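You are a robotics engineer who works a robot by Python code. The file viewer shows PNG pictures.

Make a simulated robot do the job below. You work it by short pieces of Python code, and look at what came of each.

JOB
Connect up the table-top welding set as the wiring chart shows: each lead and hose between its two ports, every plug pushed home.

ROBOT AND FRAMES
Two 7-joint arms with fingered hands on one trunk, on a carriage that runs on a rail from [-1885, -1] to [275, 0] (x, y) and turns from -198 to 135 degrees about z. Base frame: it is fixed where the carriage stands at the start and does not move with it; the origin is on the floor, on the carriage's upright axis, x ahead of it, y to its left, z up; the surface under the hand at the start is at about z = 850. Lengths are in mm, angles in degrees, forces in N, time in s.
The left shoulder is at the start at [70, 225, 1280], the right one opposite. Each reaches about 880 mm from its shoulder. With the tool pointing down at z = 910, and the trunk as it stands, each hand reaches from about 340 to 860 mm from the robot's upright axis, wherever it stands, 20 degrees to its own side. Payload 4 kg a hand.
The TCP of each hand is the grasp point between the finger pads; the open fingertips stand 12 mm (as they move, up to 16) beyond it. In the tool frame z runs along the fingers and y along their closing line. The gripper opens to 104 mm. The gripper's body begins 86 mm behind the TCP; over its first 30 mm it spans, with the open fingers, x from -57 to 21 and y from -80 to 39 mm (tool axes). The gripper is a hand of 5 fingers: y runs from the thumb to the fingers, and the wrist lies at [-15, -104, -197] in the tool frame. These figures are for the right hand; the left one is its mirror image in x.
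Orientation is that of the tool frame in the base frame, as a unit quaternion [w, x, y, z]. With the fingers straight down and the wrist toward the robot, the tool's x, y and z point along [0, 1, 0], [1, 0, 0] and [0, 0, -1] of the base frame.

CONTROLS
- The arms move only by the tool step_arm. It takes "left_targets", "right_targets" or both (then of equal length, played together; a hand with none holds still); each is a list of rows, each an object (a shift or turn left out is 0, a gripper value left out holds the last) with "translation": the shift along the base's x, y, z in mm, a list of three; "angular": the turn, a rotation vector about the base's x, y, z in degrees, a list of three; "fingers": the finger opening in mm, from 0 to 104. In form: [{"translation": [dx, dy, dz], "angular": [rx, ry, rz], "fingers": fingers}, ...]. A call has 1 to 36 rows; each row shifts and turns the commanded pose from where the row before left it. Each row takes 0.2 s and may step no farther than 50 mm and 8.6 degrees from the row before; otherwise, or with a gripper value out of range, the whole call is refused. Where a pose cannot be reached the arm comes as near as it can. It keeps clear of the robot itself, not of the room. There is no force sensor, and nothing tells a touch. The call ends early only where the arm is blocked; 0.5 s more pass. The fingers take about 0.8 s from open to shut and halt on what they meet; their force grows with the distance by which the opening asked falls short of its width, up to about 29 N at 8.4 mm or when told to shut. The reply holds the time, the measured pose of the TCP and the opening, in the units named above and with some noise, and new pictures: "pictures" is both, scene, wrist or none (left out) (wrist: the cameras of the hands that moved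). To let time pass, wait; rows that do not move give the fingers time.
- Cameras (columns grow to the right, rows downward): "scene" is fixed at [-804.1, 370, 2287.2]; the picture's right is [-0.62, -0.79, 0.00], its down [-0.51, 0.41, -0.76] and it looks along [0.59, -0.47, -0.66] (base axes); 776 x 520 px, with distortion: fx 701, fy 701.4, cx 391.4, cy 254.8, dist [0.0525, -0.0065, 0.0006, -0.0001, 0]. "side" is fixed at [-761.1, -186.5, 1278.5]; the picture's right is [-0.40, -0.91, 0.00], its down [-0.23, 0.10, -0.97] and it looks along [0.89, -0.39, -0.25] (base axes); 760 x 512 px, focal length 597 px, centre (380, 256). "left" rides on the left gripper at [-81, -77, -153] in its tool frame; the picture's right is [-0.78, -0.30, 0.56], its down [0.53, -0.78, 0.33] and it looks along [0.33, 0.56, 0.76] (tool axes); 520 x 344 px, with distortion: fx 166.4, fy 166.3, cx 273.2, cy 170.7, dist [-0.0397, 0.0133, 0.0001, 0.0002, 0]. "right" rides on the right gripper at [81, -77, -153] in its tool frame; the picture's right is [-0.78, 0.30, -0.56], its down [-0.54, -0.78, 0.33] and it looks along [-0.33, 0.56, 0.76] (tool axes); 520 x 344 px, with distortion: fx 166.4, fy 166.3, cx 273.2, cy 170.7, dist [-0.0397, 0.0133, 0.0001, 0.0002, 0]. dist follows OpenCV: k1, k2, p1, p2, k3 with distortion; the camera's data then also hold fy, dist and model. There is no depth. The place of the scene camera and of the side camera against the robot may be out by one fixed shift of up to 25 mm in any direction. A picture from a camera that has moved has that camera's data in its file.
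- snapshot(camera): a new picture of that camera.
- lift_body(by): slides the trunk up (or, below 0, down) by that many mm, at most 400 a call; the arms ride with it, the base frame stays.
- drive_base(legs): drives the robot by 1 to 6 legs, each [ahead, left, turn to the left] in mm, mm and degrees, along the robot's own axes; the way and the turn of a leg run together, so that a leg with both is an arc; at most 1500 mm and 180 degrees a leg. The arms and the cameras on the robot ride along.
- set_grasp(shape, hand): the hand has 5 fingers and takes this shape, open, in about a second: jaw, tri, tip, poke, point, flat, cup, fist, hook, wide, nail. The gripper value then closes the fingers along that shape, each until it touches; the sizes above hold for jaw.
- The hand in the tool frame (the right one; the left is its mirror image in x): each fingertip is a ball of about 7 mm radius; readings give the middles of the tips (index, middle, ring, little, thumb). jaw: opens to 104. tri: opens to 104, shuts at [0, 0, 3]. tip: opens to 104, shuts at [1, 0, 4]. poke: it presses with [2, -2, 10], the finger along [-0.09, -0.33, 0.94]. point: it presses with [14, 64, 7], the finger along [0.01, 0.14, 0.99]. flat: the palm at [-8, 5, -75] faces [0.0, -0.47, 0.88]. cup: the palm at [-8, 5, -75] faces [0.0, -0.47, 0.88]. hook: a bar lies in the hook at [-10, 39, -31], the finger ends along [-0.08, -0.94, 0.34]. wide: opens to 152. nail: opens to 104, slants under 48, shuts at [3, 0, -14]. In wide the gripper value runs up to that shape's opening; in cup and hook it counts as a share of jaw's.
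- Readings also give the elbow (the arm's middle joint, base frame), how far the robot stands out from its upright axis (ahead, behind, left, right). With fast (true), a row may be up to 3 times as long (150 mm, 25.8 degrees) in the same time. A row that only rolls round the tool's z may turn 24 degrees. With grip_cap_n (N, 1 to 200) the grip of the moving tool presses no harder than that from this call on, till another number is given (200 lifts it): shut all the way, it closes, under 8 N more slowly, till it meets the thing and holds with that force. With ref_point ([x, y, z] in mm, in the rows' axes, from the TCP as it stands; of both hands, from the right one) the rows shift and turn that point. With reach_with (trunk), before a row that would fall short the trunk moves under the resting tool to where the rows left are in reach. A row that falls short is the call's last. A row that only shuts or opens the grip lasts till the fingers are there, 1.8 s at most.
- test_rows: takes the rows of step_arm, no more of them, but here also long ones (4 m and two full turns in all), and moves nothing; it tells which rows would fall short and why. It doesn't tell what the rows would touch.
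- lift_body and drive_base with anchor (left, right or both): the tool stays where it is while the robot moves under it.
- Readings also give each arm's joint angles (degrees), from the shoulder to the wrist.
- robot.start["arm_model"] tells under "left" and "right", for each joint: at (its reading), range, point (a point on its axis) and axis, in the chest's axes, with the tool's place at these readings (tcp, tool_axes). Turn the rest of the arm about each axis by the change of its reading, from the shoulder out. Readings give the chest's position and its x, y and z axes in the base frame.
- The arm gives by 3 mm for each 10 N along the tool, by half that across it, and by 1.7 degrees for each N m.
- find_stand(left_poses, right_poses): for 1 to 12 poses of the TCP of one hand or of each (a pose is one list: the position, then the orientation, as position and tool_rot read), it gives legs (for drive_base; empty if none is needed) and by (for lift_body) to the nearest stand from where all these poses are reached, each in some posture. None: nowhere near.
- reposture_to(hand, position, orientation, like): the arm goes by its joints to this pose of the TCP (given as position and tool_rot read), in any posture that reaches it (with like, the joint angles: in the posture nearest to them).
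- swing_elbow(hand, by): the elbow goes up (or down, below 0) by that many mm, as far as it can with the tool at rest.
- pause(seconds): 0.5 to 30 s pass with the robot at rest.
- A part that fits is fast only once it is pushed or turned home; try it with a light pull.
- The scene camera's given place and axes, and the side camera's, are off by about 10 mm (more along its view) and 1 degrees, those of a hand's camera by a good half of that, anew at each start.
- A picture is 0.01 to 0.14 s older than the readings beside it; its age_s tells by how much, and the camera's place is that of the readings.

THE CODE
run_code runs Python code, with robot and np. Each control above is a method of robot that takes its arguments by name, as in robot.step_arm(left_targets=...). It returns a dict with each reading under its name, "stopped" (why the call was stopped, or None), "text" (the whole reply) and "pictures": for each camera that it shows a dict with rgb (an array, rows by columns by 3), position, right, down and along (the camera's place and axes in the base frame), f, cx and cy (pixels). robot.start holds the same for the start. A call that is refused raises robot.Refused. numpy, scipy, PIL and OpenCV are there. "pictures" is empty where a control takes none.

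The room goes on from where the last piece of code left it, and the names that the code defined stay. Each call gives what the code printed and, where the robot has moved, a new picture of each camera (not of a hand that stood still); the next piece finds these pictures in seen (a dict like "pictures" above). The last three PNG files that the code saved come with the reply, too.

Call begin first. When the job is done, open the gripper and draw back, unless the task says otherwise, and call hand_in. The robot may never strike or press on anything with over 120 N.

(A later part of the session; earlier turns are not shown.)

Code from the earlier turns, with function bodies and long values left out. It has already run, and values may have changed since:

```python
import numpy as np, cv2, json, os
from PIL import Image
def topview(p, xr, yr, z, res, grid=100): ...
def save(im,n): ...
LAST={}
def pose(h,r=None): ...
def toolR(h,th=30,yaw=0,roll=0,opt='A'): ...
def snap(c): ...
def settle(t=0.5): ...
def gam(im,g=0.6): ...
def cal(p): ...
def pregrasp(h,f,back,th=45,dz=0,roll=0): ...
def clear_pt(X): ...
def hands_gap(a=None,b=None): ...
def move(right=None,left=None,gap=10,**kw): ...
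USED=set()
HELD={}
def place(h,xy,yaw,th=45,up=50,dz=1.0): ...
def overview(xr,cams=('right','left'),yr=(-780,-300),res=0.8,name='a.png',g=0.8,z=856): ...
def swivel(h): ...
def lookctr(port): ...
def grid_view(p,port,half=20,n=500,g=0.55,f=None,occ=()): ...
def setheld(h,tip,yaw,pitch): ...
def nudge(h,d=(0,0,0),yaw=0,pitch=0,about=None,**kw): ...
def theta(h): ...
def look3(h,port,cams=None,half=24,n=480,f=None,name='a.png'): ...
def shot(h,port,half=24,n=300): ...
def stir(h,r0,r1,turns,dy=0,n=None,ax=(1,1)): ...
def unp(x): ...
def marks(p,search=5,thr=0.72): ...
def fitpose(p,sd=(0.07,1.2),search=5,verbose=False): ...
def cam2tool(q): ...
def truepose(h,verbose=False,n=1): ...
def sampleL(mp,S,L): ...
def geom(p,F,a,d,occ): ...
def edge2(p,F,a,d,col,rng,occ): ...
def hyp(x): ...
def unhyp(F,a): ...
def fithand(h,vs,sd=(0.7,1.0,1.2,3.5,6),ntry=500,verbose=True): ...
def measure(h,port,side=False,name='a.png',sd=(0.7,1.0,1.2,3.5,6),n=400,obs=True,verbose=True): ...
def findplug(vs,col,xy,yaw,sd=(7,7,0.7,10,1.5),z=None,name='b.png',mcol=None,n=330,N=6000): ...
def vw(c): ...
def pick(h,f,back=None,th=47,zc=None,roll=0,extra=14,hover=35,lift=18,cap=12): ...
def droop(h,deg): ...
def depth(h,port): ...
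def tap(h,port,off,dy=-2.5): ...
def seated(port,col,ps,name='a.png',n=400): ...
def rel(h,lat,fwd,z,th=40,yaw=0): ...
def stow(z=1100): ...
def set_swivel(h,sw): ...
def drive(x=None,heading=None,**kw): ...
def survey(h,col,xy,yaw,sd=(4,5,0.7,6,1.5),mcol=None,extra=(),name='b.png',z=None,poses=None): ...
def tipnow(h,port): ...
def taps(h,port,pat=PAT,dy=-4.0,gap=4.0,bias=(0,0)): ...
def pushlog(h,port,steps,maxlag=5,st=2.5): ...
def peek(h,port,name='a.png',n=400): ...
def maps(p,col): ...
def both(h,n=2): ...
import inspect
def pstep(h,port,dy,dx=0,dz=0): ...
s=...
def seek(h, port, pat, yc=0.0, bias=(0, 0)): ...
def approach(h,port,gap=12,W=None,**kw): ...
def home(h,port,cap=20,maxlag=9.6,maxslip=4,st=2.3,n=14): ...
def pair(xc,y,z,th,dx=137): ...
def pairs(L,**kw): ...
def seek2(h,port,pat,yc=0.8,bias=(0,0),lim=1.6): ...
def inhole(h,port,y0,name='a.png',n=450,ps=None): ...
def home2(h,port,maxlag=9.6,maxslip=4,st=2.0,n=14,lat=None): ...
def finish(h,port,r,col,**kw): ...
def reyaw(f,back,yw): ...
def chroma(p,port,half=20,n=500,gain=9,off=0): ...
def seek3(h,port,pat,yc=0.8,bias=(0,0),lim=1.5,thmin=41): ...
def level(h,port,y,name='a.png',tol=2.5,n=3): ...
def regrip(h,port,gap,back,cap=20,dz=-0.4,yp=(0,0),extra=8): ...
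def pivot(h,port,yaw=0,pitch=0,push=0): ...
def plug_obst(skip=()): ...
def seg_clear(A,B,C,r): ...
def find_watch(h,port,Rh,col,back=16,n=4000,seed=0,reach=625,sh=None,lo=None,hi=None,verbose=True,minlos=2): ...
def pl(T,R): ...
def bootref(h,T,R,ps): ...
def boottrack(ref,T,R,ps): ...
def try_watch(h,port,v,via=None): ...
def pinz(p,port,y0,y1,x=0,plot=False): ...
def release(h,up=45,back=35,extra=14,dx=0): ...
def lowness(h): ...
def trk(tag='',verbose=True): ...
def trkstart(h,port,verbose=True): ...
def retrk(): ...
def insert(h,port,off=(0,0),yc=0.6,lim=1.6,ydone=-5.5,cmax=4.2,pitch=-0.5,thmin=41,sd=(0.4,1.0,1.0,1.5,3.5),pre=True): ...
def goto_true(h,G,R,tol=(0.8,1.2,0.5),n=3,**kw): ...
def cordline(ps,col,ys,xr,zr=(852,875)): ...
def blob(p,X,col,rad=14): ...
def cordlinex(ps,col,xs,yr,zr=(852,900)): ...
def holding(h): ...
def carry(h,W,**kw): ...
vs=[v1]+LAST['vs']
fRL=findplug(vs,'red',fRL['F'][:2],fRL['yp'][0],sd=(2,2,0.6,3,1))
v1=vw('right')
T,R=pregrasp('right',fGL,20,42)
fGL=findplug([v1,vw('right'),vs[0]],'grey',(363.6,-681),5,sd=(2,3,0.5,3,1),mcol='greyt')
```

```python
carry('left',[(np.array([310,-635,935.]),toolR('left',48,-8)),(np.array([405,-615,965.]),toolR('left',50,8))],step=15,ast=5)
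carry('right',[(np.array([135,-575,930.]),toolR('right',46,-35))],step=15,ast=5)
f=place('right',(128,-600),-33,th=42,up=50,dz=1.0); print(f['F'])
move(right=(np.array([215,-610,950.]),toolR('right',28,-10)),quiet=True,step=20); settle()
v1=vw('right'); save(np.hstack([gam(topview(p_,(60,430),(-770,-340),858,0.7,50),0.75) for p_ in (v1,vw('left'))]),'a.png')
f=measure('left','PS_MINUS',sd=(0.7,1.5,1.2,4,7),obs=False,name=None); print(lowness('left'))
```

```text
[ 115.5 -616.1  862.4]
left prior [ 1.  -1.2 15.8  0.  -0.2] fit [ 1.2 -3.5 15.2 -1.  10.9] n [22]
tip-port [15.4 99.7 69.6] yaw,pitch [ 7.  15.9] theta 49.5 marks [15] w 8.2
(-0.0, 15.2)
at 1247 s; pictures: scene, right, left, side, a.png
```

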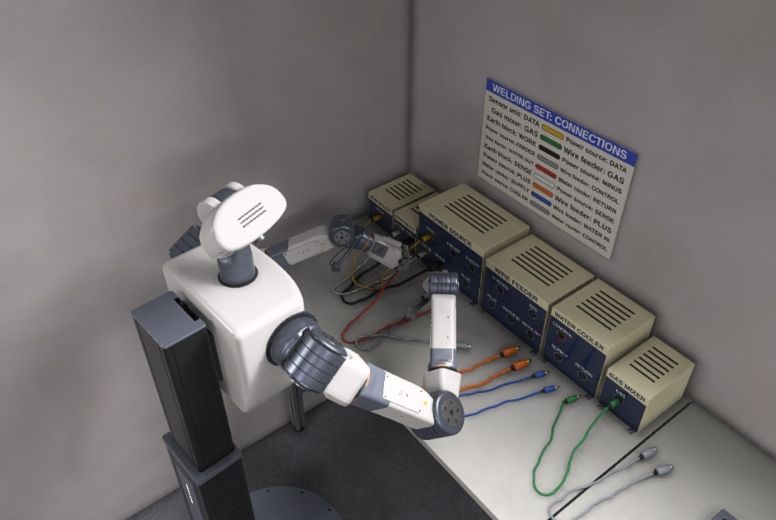

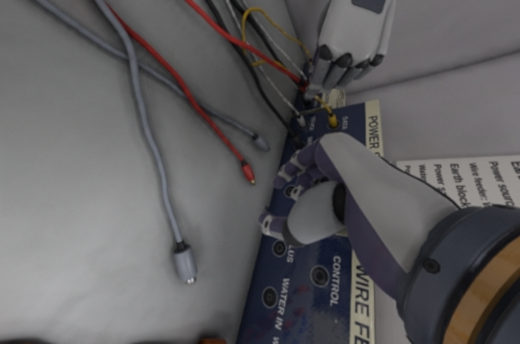

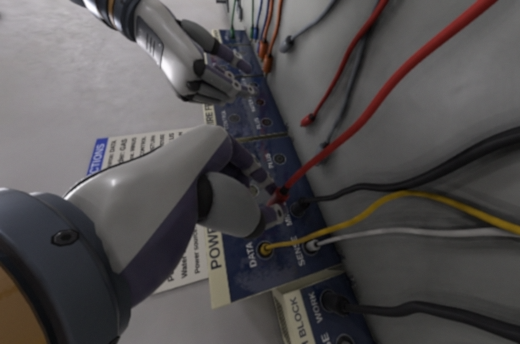

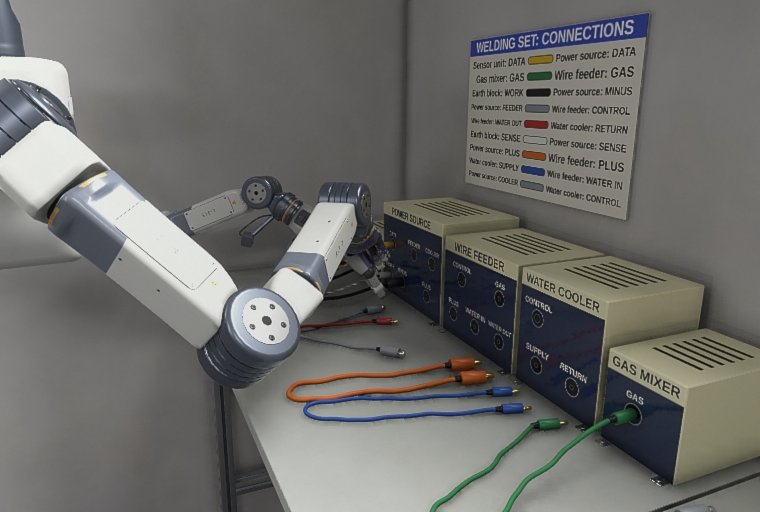

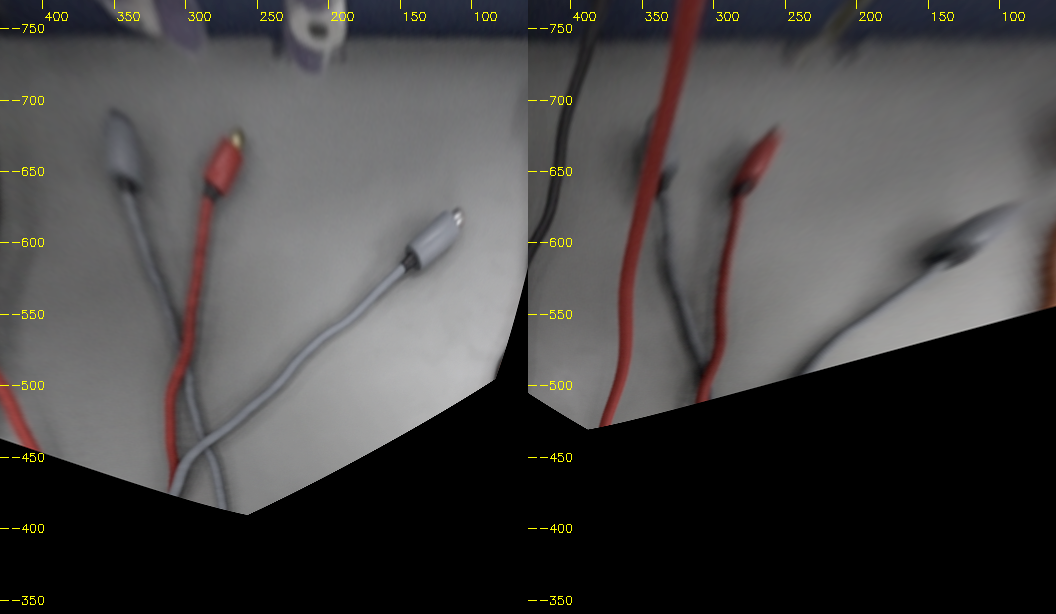

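```python
import inspect
print(pose('left'),pose('right'))
print(HELD,USED)
```

```text
(array([ 406.2, -618.4,  960.4]), array([[ 0.1, -1. ,  0.1],
       [-0.6, -0.1, -0.8],
       [ 0.8, -0. , -0.6]])) (array([ 214.5, -610.7,  947.5]), array([[ 0.1,  1. , -0.1],
       [ 0.9, -0.2, -0.5],
       [-0.5, -0. , -0.9]]))
{'left': {'F': array([11.9, -0.9, 12.7]), 'a': array([0.8, 0. , 0.6]), 'd': [7, 27.3, 2.6, 15, 4.3, 10], 'col': 'red', 'occ': [(array([-11. ,  -3.5,  -3.7]), 8.3), (array([-13.8,  -0.5,  -0.8]), 8.8), (array([-16.5,   2.4,   2.1]), 9.3), (array([-19.8,   5.9,   5.6]), 10), (array([-24.2,  10.6,  10.3]), 11.5), (array([-29.7,  16.5,  16.2]), 12), (array([13.1, -2. , -2.8]), 8.3), (array([15.6,  1.1,  0.3]), 8.8), (array([18.1,  4.1,  3.4]), 9.3), (array([21.1,  7.8,  7. ]), 10), (array([25.1, 12.7, 12. ]), 11.5), (array([30.1, 18.9, 18.1]), 12), (array([42. , 48.1, 39.6]), 17), (array([-33. ,  -1.4,  66.5]), np.float64(8.0)), (array([-36. ,   4.2,  48.1]), np.float64(9.0)), (array([-38. ,  14.8,  30.4]), np.float64(9.0)), (array([-42. ,  37.5,  26.2]), np.float64(11.0)), (array([-42. ,  52.3,  41. ]), np.float64(12.0))]}} {'PS_SENSE', 'EB_WORK', 'EB_SENSE', 'PS_MINUS', 'SU_DATA', 'PS_DATA', 'GM_GAS'}
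at 1247 s; pictures: none, as the robot has not moved
```

```python
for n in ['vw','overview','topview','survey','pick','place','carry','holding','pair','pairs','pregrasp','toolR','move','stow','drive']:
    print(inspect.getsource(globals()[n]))
from PIL import Image
s=robot.snapshot(camera='scene')['pictures']['scene']
Image.fromarray(s['rgb']).resize((1552,1040),Image.LANCZOS).save('c.png')
overview((0,600),yr=(-780,-300))
```

```text
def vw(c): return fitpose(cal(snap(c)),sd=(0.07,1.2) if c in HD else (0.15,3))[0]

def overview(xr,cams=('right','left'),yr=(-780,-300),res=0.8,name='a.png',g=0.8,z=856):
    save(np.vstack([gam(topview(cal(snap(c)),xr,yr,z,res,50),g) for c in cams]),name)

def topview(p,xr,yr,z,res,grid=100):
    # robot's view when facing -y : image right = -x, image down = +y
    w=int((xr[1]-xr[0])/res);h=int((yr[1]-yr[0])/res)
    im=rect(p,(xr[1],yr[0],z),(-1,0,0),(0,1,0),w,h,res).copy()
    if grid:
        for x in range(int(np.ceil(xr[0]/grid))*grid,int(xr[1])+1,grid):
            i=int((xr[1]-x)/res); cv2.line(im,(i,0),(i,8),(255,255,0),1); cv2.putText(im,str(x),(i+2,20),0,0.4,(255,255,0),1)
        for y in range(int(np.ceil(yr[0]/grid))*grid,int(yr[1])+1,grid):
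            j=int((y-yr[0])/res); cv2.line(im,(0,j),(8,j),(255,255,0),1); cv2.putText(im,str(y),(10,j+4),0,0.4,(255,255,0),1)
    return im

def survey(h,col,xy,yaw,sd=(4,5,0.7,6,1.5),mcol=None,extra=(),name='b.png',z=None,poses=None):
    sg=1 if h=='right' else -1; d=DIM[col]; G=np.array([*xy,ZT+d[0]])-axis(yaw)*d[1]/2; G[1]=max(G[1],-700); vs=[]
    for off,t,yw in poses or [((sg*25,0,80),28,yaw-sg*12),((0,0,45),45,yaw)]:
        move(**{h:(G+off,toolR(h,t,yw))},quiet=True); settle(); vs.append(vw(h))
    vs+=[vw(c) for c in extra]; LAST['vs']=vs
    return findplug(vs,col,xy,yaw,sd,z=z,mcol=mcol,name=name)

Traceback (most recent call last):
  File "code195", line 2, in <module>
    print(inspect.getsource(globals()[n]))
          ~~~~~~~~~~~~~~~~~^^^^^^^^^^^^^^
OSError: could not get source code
at 1247 s; pictures: none, as the robot has not moved
```

```python
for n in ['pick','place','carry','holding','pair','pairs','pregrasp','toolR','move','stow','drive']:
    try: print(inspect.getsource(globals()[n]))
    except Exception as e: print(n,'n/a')
from PIL import Image
s=robot.snapshot(camera='scene')['pictures']['scene']
Image.fromarray(s['rgb']).resize((1552,1040),Image.LANCZOS).save('c.png')
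overview((0,600),yr=(-780,-300))
```

```text
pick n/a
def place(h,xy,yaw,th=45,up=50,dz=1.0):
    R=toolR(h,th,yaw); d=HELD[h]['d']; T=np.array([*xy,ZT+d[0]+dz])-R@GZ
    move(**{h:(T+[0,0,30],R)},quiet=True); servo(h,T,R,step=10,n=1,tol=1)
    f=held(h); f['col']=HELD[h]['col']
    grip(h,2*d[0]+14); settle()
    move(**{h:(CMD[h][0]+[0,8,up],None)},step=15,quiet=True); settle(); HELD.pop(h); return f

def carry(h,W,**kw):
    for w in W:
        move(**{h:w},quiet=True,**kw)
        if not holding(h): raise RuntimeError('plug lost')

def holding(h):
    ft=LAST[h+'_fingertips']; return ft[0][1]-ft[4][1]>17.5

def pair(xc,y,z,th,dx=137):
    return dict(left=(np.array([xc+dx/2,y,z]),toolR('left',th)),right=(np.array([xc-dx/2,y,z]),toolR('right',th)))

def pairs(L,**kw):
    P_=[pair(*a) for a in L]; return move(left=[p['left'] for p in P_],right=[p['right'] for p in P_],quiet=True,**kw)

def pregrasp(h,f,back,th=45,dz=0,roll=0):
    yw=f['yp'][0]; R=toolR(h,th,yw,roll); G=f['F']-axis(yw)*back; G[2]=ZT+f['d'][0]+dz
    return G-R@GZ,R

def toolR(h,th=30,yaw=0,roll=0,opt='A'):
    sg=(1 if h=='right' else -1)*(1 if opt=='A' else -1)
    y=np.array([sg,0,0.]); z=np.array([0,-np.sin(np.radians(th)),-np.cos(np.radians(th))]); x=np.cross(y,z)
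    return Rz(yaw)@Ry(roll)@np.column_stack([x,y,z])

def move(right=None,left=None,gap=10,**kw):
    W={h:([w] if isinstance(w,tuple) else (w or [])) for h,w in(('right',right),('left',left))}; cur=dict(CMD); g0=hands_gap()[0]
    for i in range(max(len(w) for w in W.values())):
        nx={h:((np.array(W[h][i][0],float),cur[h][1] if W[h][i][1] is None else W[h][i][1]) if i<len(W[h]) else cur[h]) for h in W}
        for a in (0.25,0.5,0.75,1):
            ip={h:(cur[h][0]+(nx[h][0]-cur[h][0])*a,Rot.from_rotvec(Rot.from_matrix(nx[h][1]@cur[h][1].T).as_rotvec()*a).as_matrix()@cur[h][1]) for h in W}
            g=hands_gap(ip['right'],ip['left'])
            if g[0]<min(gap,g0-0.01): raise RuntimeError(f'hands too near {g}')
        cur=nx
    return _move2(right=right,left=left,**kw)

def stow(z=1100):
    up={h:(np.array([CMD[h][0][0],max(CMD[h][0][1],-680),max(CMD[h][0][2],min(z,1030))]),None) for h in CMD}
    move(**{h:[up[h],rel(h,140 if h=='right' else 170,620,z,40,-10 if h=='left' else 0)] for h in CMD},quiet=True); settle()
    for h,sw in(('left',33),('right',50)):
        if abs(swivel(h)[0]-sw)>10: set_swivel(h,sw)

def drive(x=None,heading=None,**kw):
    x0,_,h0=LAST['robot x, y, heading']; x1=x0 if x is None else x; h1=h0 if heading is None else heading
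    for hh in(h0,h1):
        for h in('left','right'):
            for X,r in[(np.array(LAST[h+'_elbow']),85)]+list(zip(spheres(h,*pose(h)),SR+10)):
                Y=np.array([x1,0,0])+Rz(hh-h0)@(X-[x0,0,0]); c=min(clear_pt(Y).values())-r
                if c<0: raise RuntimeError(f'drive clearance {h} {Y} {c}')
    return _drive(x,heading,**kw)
at 1247 s; pictures: c.png, a.png
```

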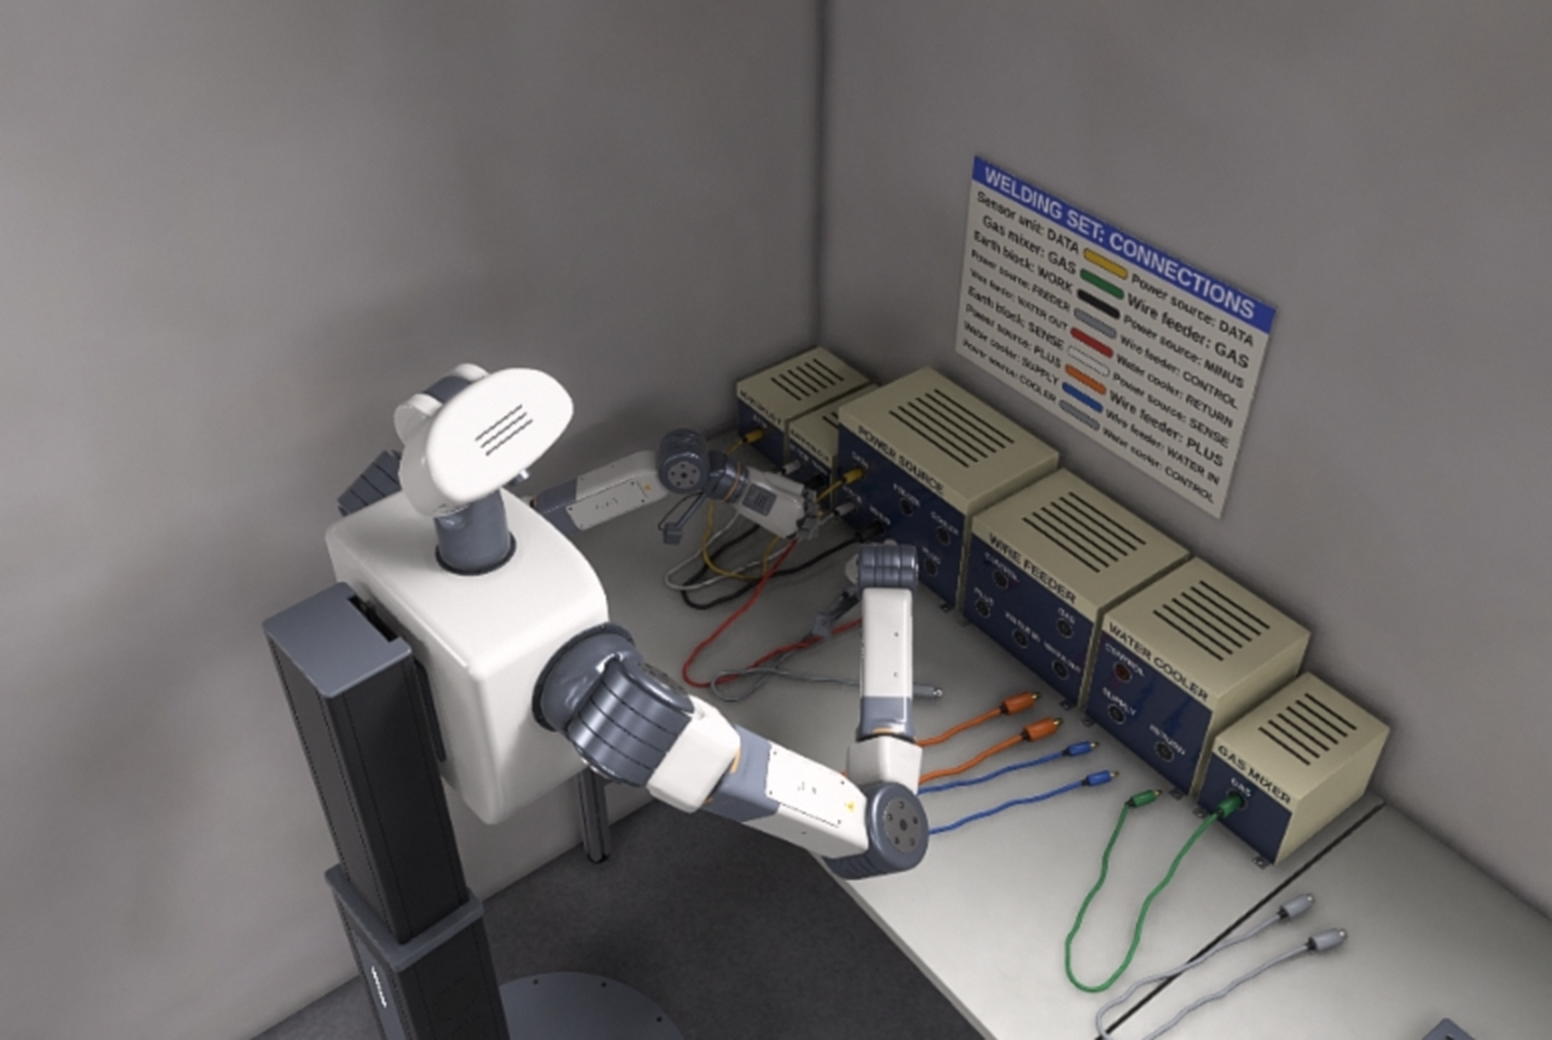

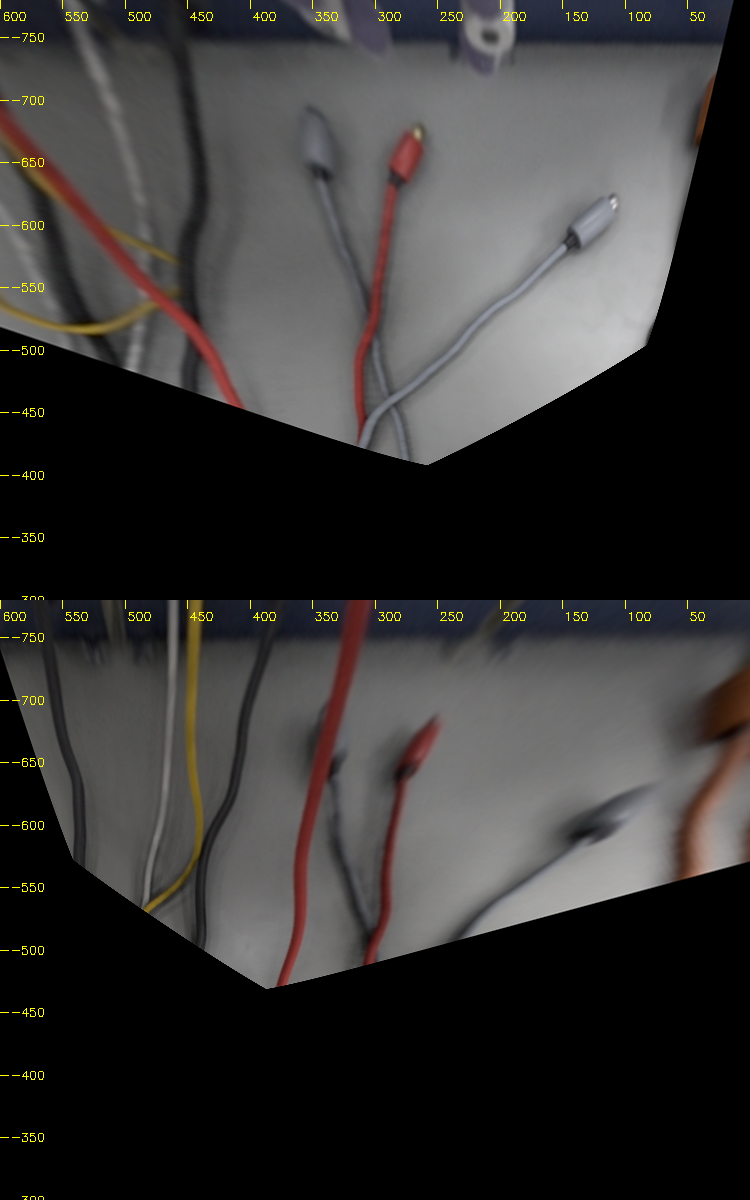

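```python
r=move(right=(np.array([215,-480,960.]),toolR('right',20,-10)),quiet=True); settle()
print(pose('right')[0],swivel('right'),holding('left'))
p=cal(snap('right'))
save(gam(topview(p,(150,450),(-600,-300),856,0.35,50),0.8),'a.png')
s=robot.snapshot(camera='scene')['pictures']['scene']
Image.fromarray(s['rgb'][280:380,320:480]).resize((1280,800),Image.LANCZOS).save('c.png')
```

```text
[ 212.6 -480.6  957.3] (44, 277, 354) True
at 1249 s; pictures: scene, right, side, a.png, c.png
```

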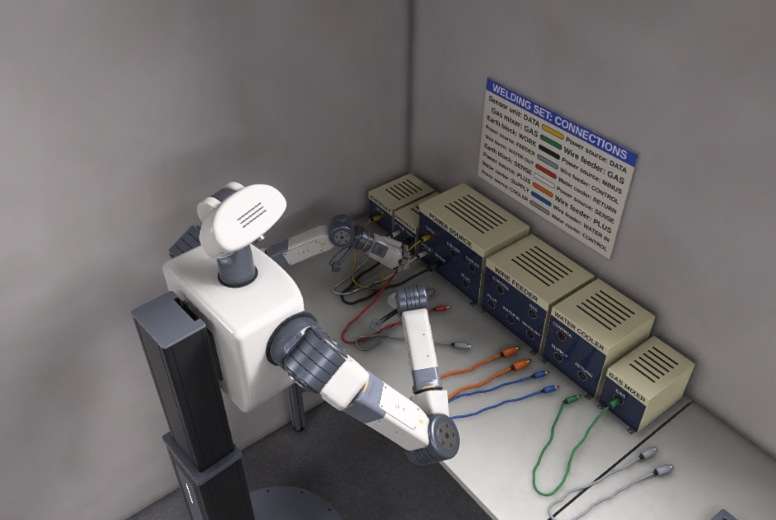

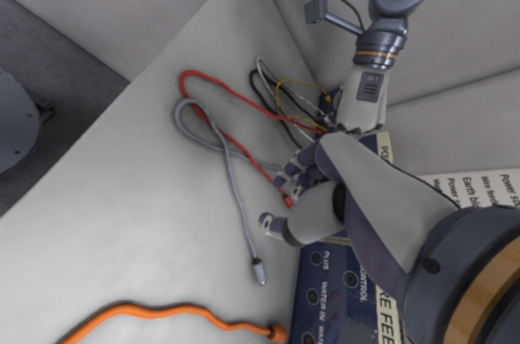

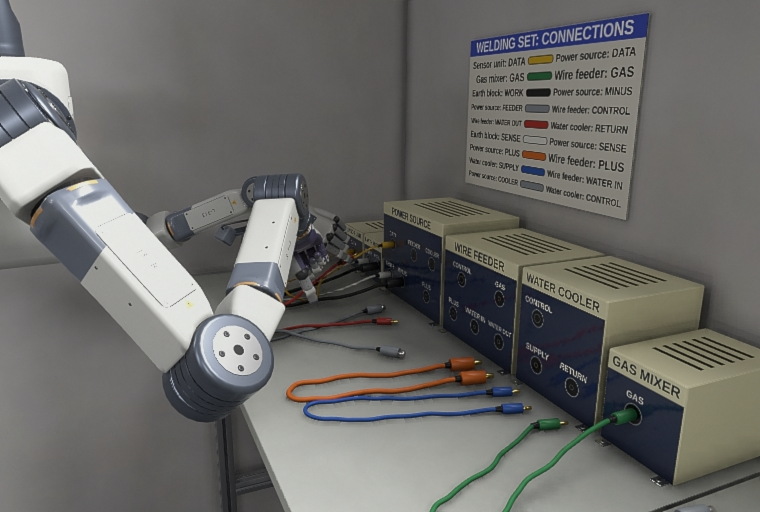

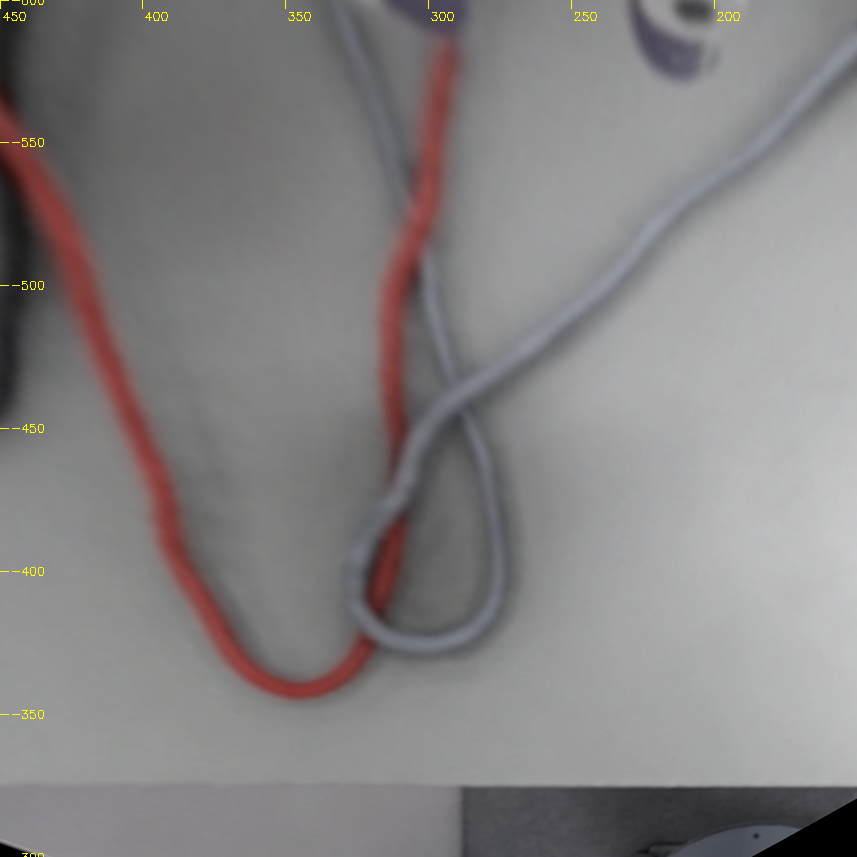

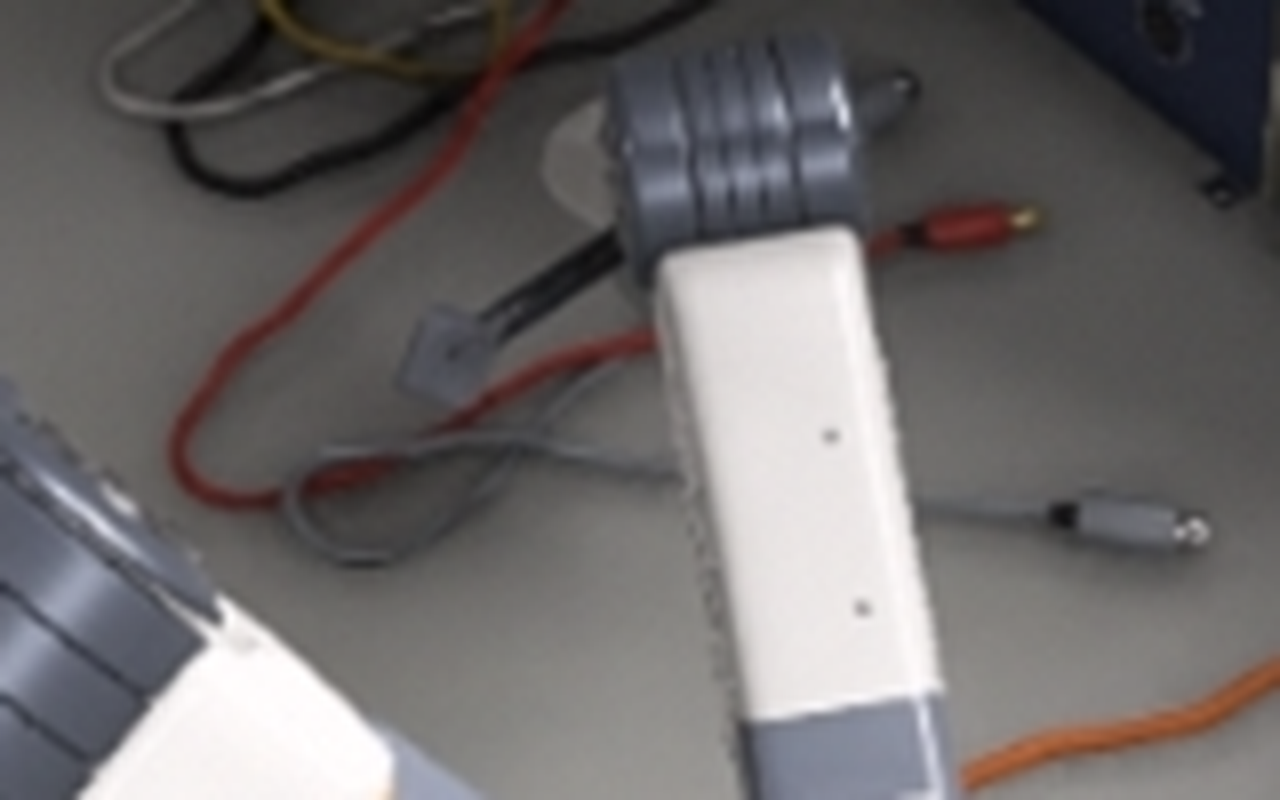

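```python
move(left=(np.array([440,-615,965.]),None),quiet=True,step=15); print(holding('left'),lowness('left'))
f=survey('right','red',(268,-668),-20)
print(f)
```

```text
True (0.4, 14.9)
red F [ 268.6 -664.2  858.4] yp [-25.3  -1.8] n [54, 52] score 72
{'F': array([ 268.6, -664.2,  858.4]), 'a': array([-0.4, -0.9, -0. ]), 'yp': array([-25.3,  -1.8]), 'd': [7, 27.3, 2.6, 15, 4.3, 10], 'col': 'red', 'n': [54, 52]}
at 1253 s; pictures: scene, right, left, side, b.png
```

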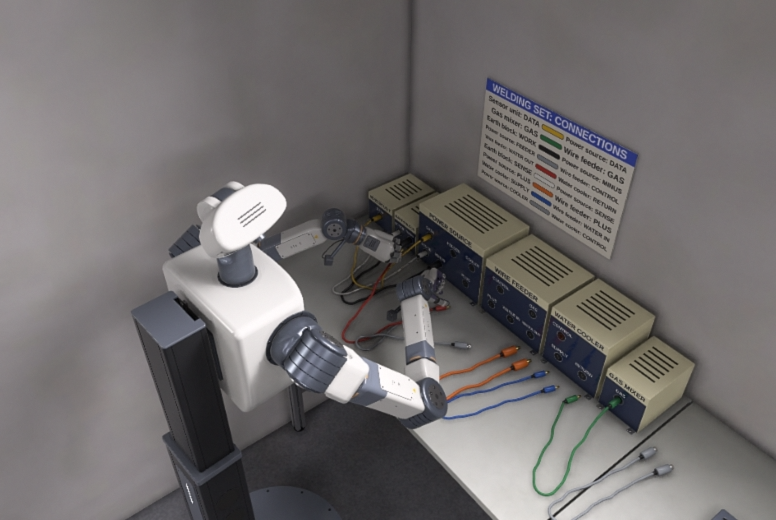

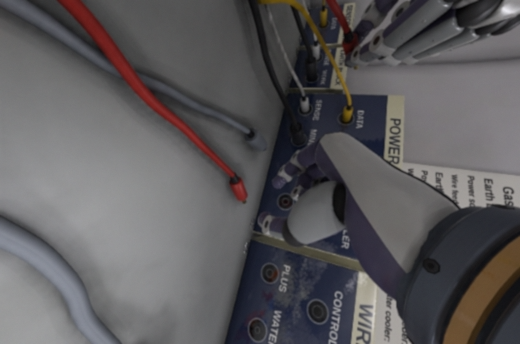

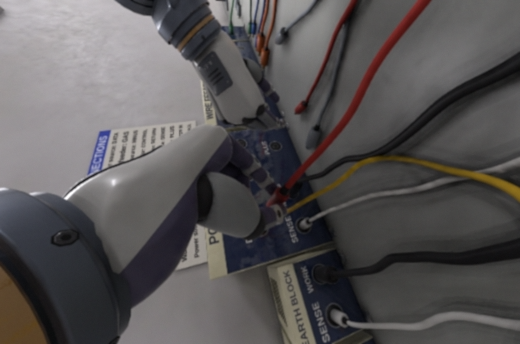

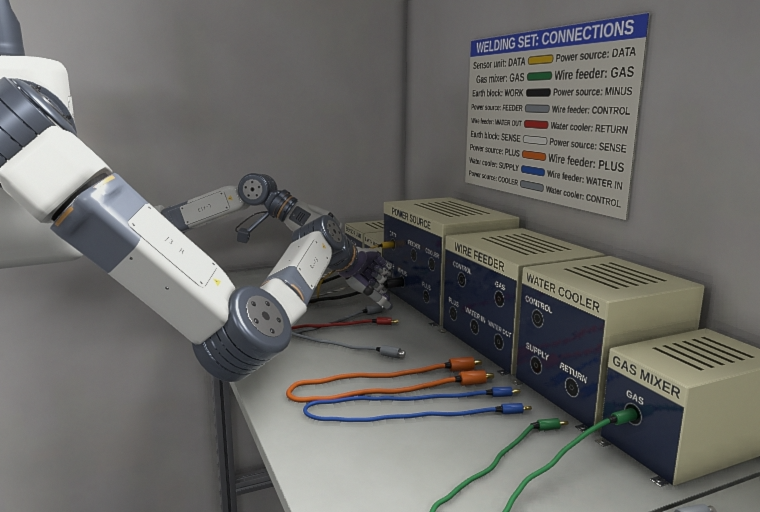

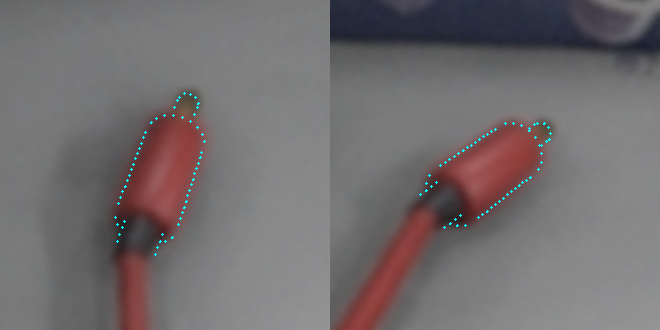

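```python
pick('right',f,back=16,cap=12,th=47,zc=858.3,extra=12)
print(holding('right'),lowness('right'),holding('left'),lowness('left'))
print(pose('right')[0],pose('left')[0])
```

```text
right pick err [0.7 0.8 0.2] w 8.4 [1.2, 11.3, 4.7] [-0.2, -14.2, 3.7]
True (-1.2, 16.8) True (0.4, 14.9)
[ 274.9 -644.6  877.7] [ 440.7 -617.3  963.2]
at 1261 s; pictures: scene, right, side
```

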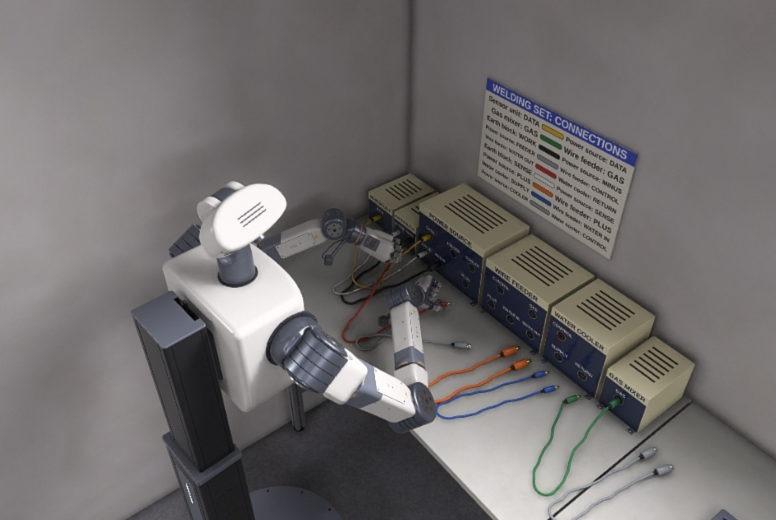

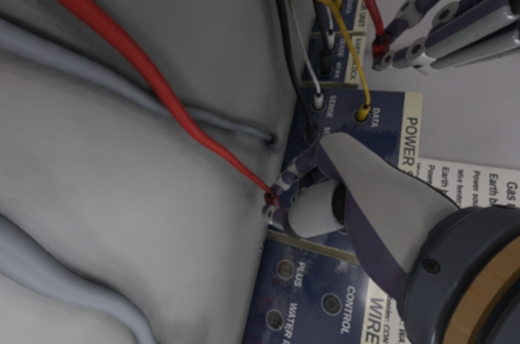

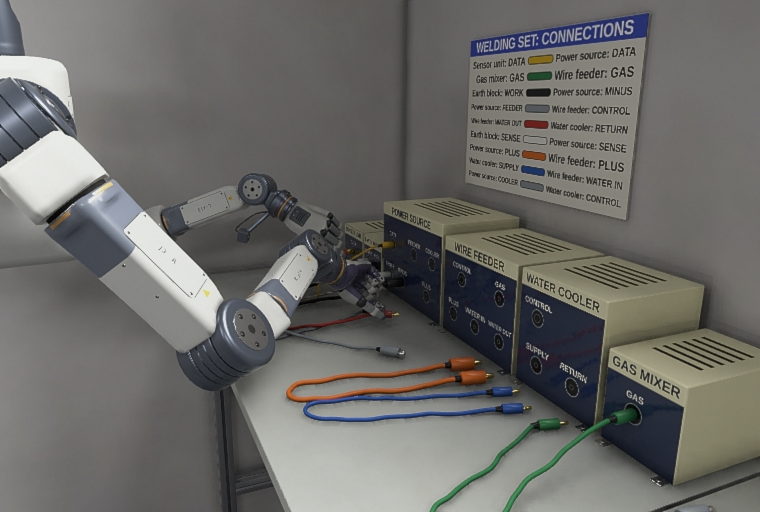

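```python
move(left=[(np.array([460,-612,1010.]),toolR('left',50,4)),(np.array([505,-612,1030.]),toolR('left',52,0))],
     right=[(np.array([305,-630,930.]),toolR('right',47,-15)),(np.array([368,-615,990.]),toolR('right',50,0))],quiet=True,step=15,ast=5); settle()
print(holding('right'),lowness('right'),holding('left'),lowness('left'),swivel('left'),swivel('right'))
s=robot.snapshot(camera='scene')['pictures']['scene']
Image.fromarray(s['rgb'][240:380,300:480]).resize((1260,980),Image.LANCZOS).save('c.png')
```

```text
True (-1.2, 16.8) True (-0.4, 14.9) (47, 242, 450) (47, 231, 474)
at 1264 s; pictures: scene, right, left, side, c.png
```

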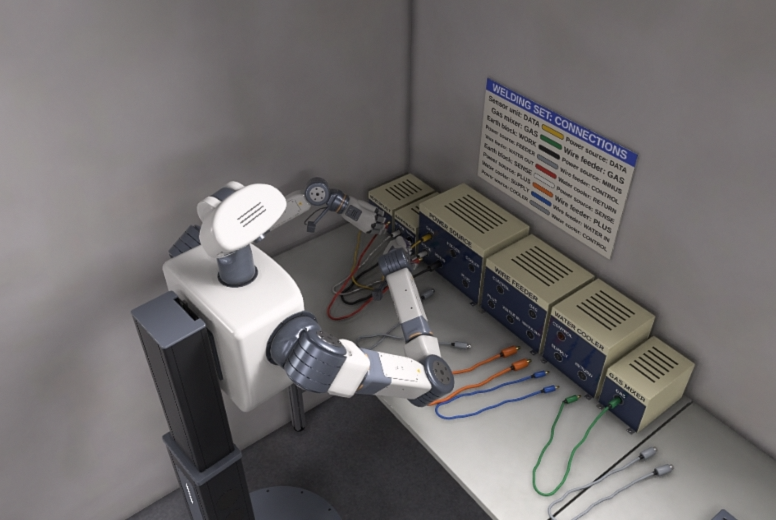

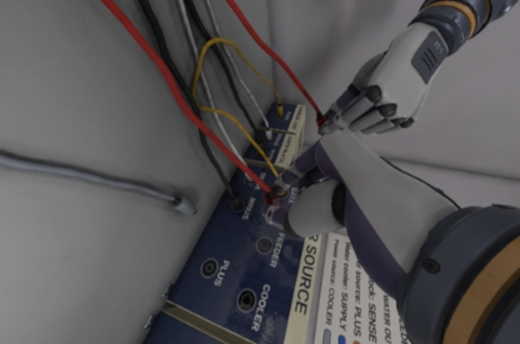

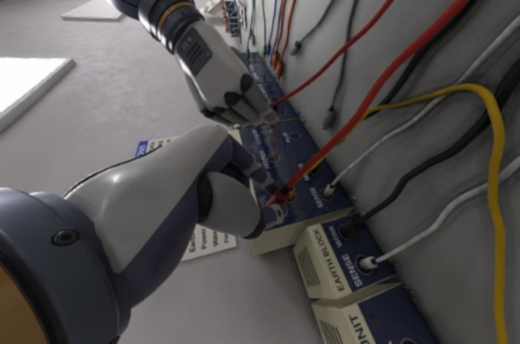

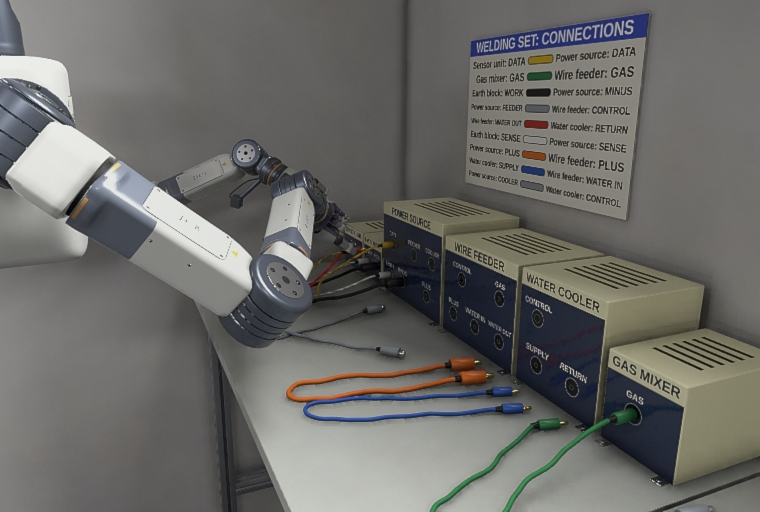

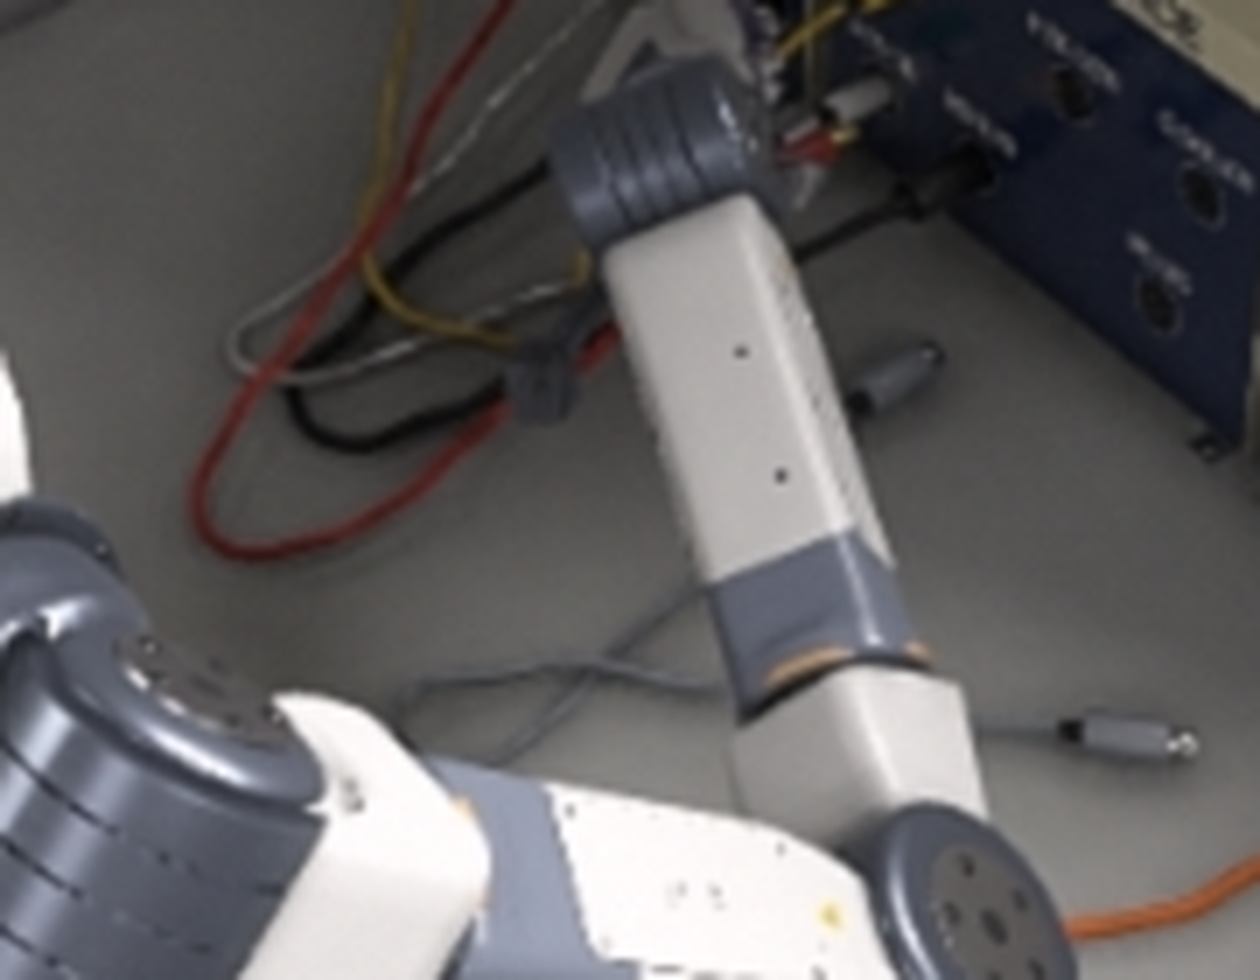

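```python
print(LAST['left_elbow'],LAST['right_elbow'])
pairs([(425,-600,1080,55),(400,-590,1160,60),(300,-590,1170,60)],step=20,ast=5); settle()
print(holding('right'),lowness('right'),holding('left'),lowness('left'),swivel('left'),swivel('right'),LAST['left_elbow'],LAST['right_elbow'])
```

```text
[701.6, -188.1, 1040.9] [-17.4, -346.9, 1034.4]
True (-1.2, 16.8) True (0.3, 14.7) (43, 269, 377) (52, 277, 357) [652.0, -268.9, 1066.6] [-124.8, -355.9, 1095.5]
at 1269 s; pictures: scene, right, left, side
```

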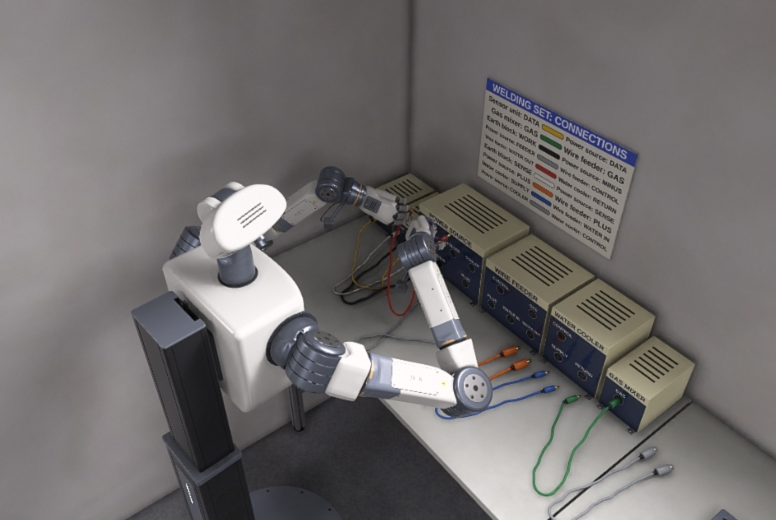

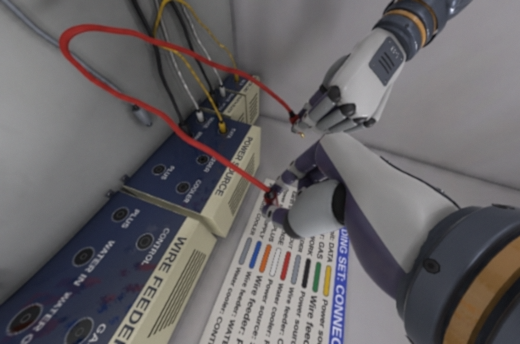

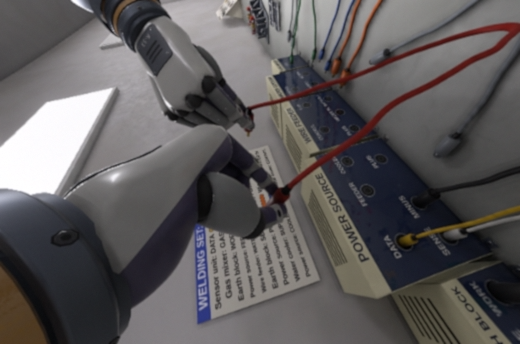

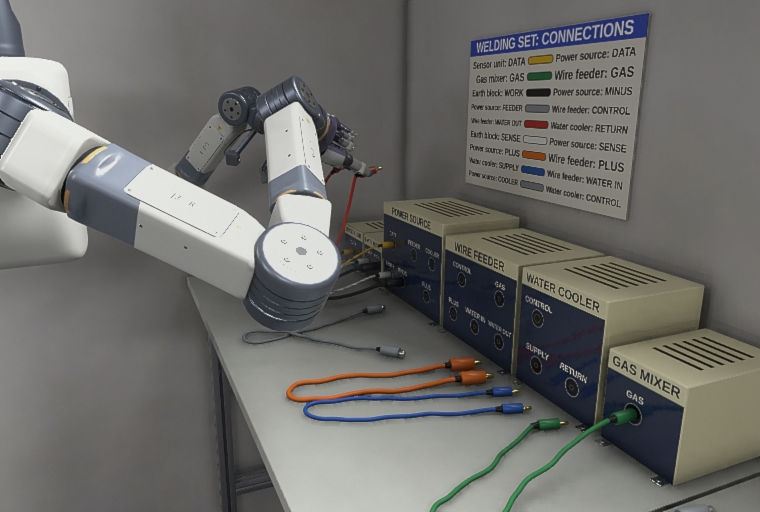

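```python
for X in [(-740,-356,1095),(-640,-356,1000),(-600,-600,950),(-700,-400,950)]: print(X,clear_pt(np.array(X,float)))
s=robot.snapshot(camera='scene')['pictures']['scene']
save(gam(topview(cal(snap('scene')),(-700,100),(-800,-280),856,0.8,50),0.9),'a.png')
```

```text
(-740, -356, 1095) {'table': np.float64(244.0), 'wall': np.float64(1537.0), 'back': np.float64(574.0), 'box': np.float64(579.440557779657), 'fixture': np.float64(110.0)}
(-640, -356, 1000) {'table': np.float64(149.0), 'wall': np.float64(1437.0), 'back': np.float64(574.0), 'box': np.float64(501.87285242379863), 'fixture': np.float64(42.720018726587654)}
(-600, -600, 950) {'table': np.float64(99.0), 'wall': np.float64(1397.0), 'back': np.float64(330.0), 'box': np.float64(309.063359200019), 'fixture': np.float64(30.0)}
(-700, -400, 950) {'table': np.float64(99.0), 'wall': np.float64(1497.0), 'back': np.float64(530.0), 'box': np.float64(509.58822592363725), 'fixture': np.float64(0.0)}
at 1269 s; pictures: a.png
```

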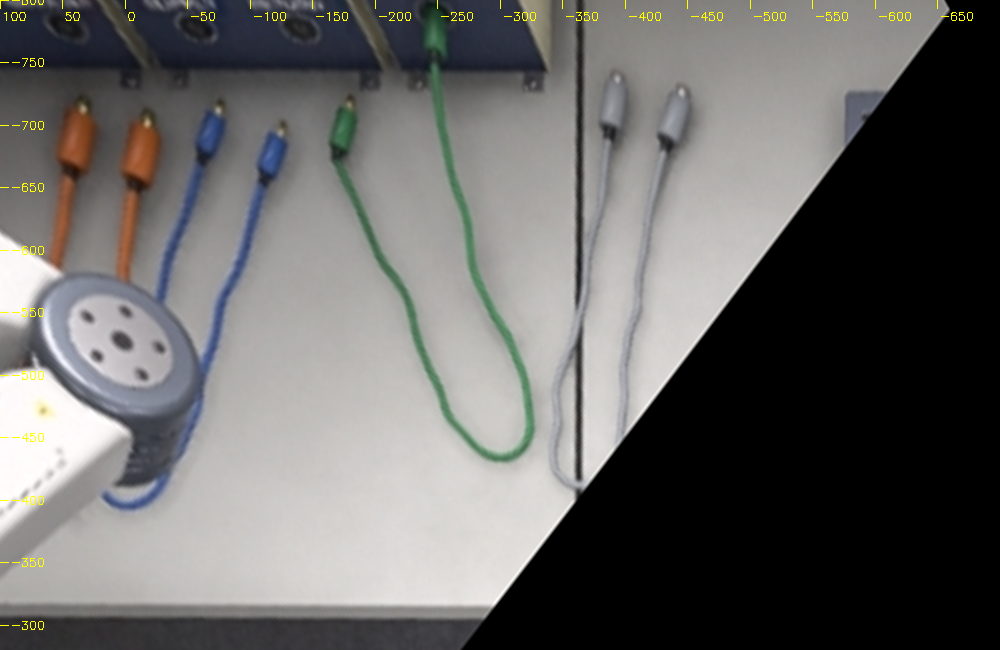

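```python
pairs([(285,-560,1180,60)],step=20,ast=5); settle()
drive(-205)
print(holding('right'),lowness('right'),holding('left'),lowness('left'),swivel('left'),swivel('right'),LAST['left_elbow'],LAST['right_elbow'])
```

```text
drive None [-198.4, -0.9, -86.1] [-226.1 -559.7 1179.1] [ -87.8 -563.2 1176.3]
True (-1.5, 17.2) True (0.3, 14.7) (42, 278, 348) (53, 286, 327) [209.0, -275.9, 1066.2] [-579.6, -346.7, 1101.0]
at 1274 s; pictures: scene, right, left, side
```

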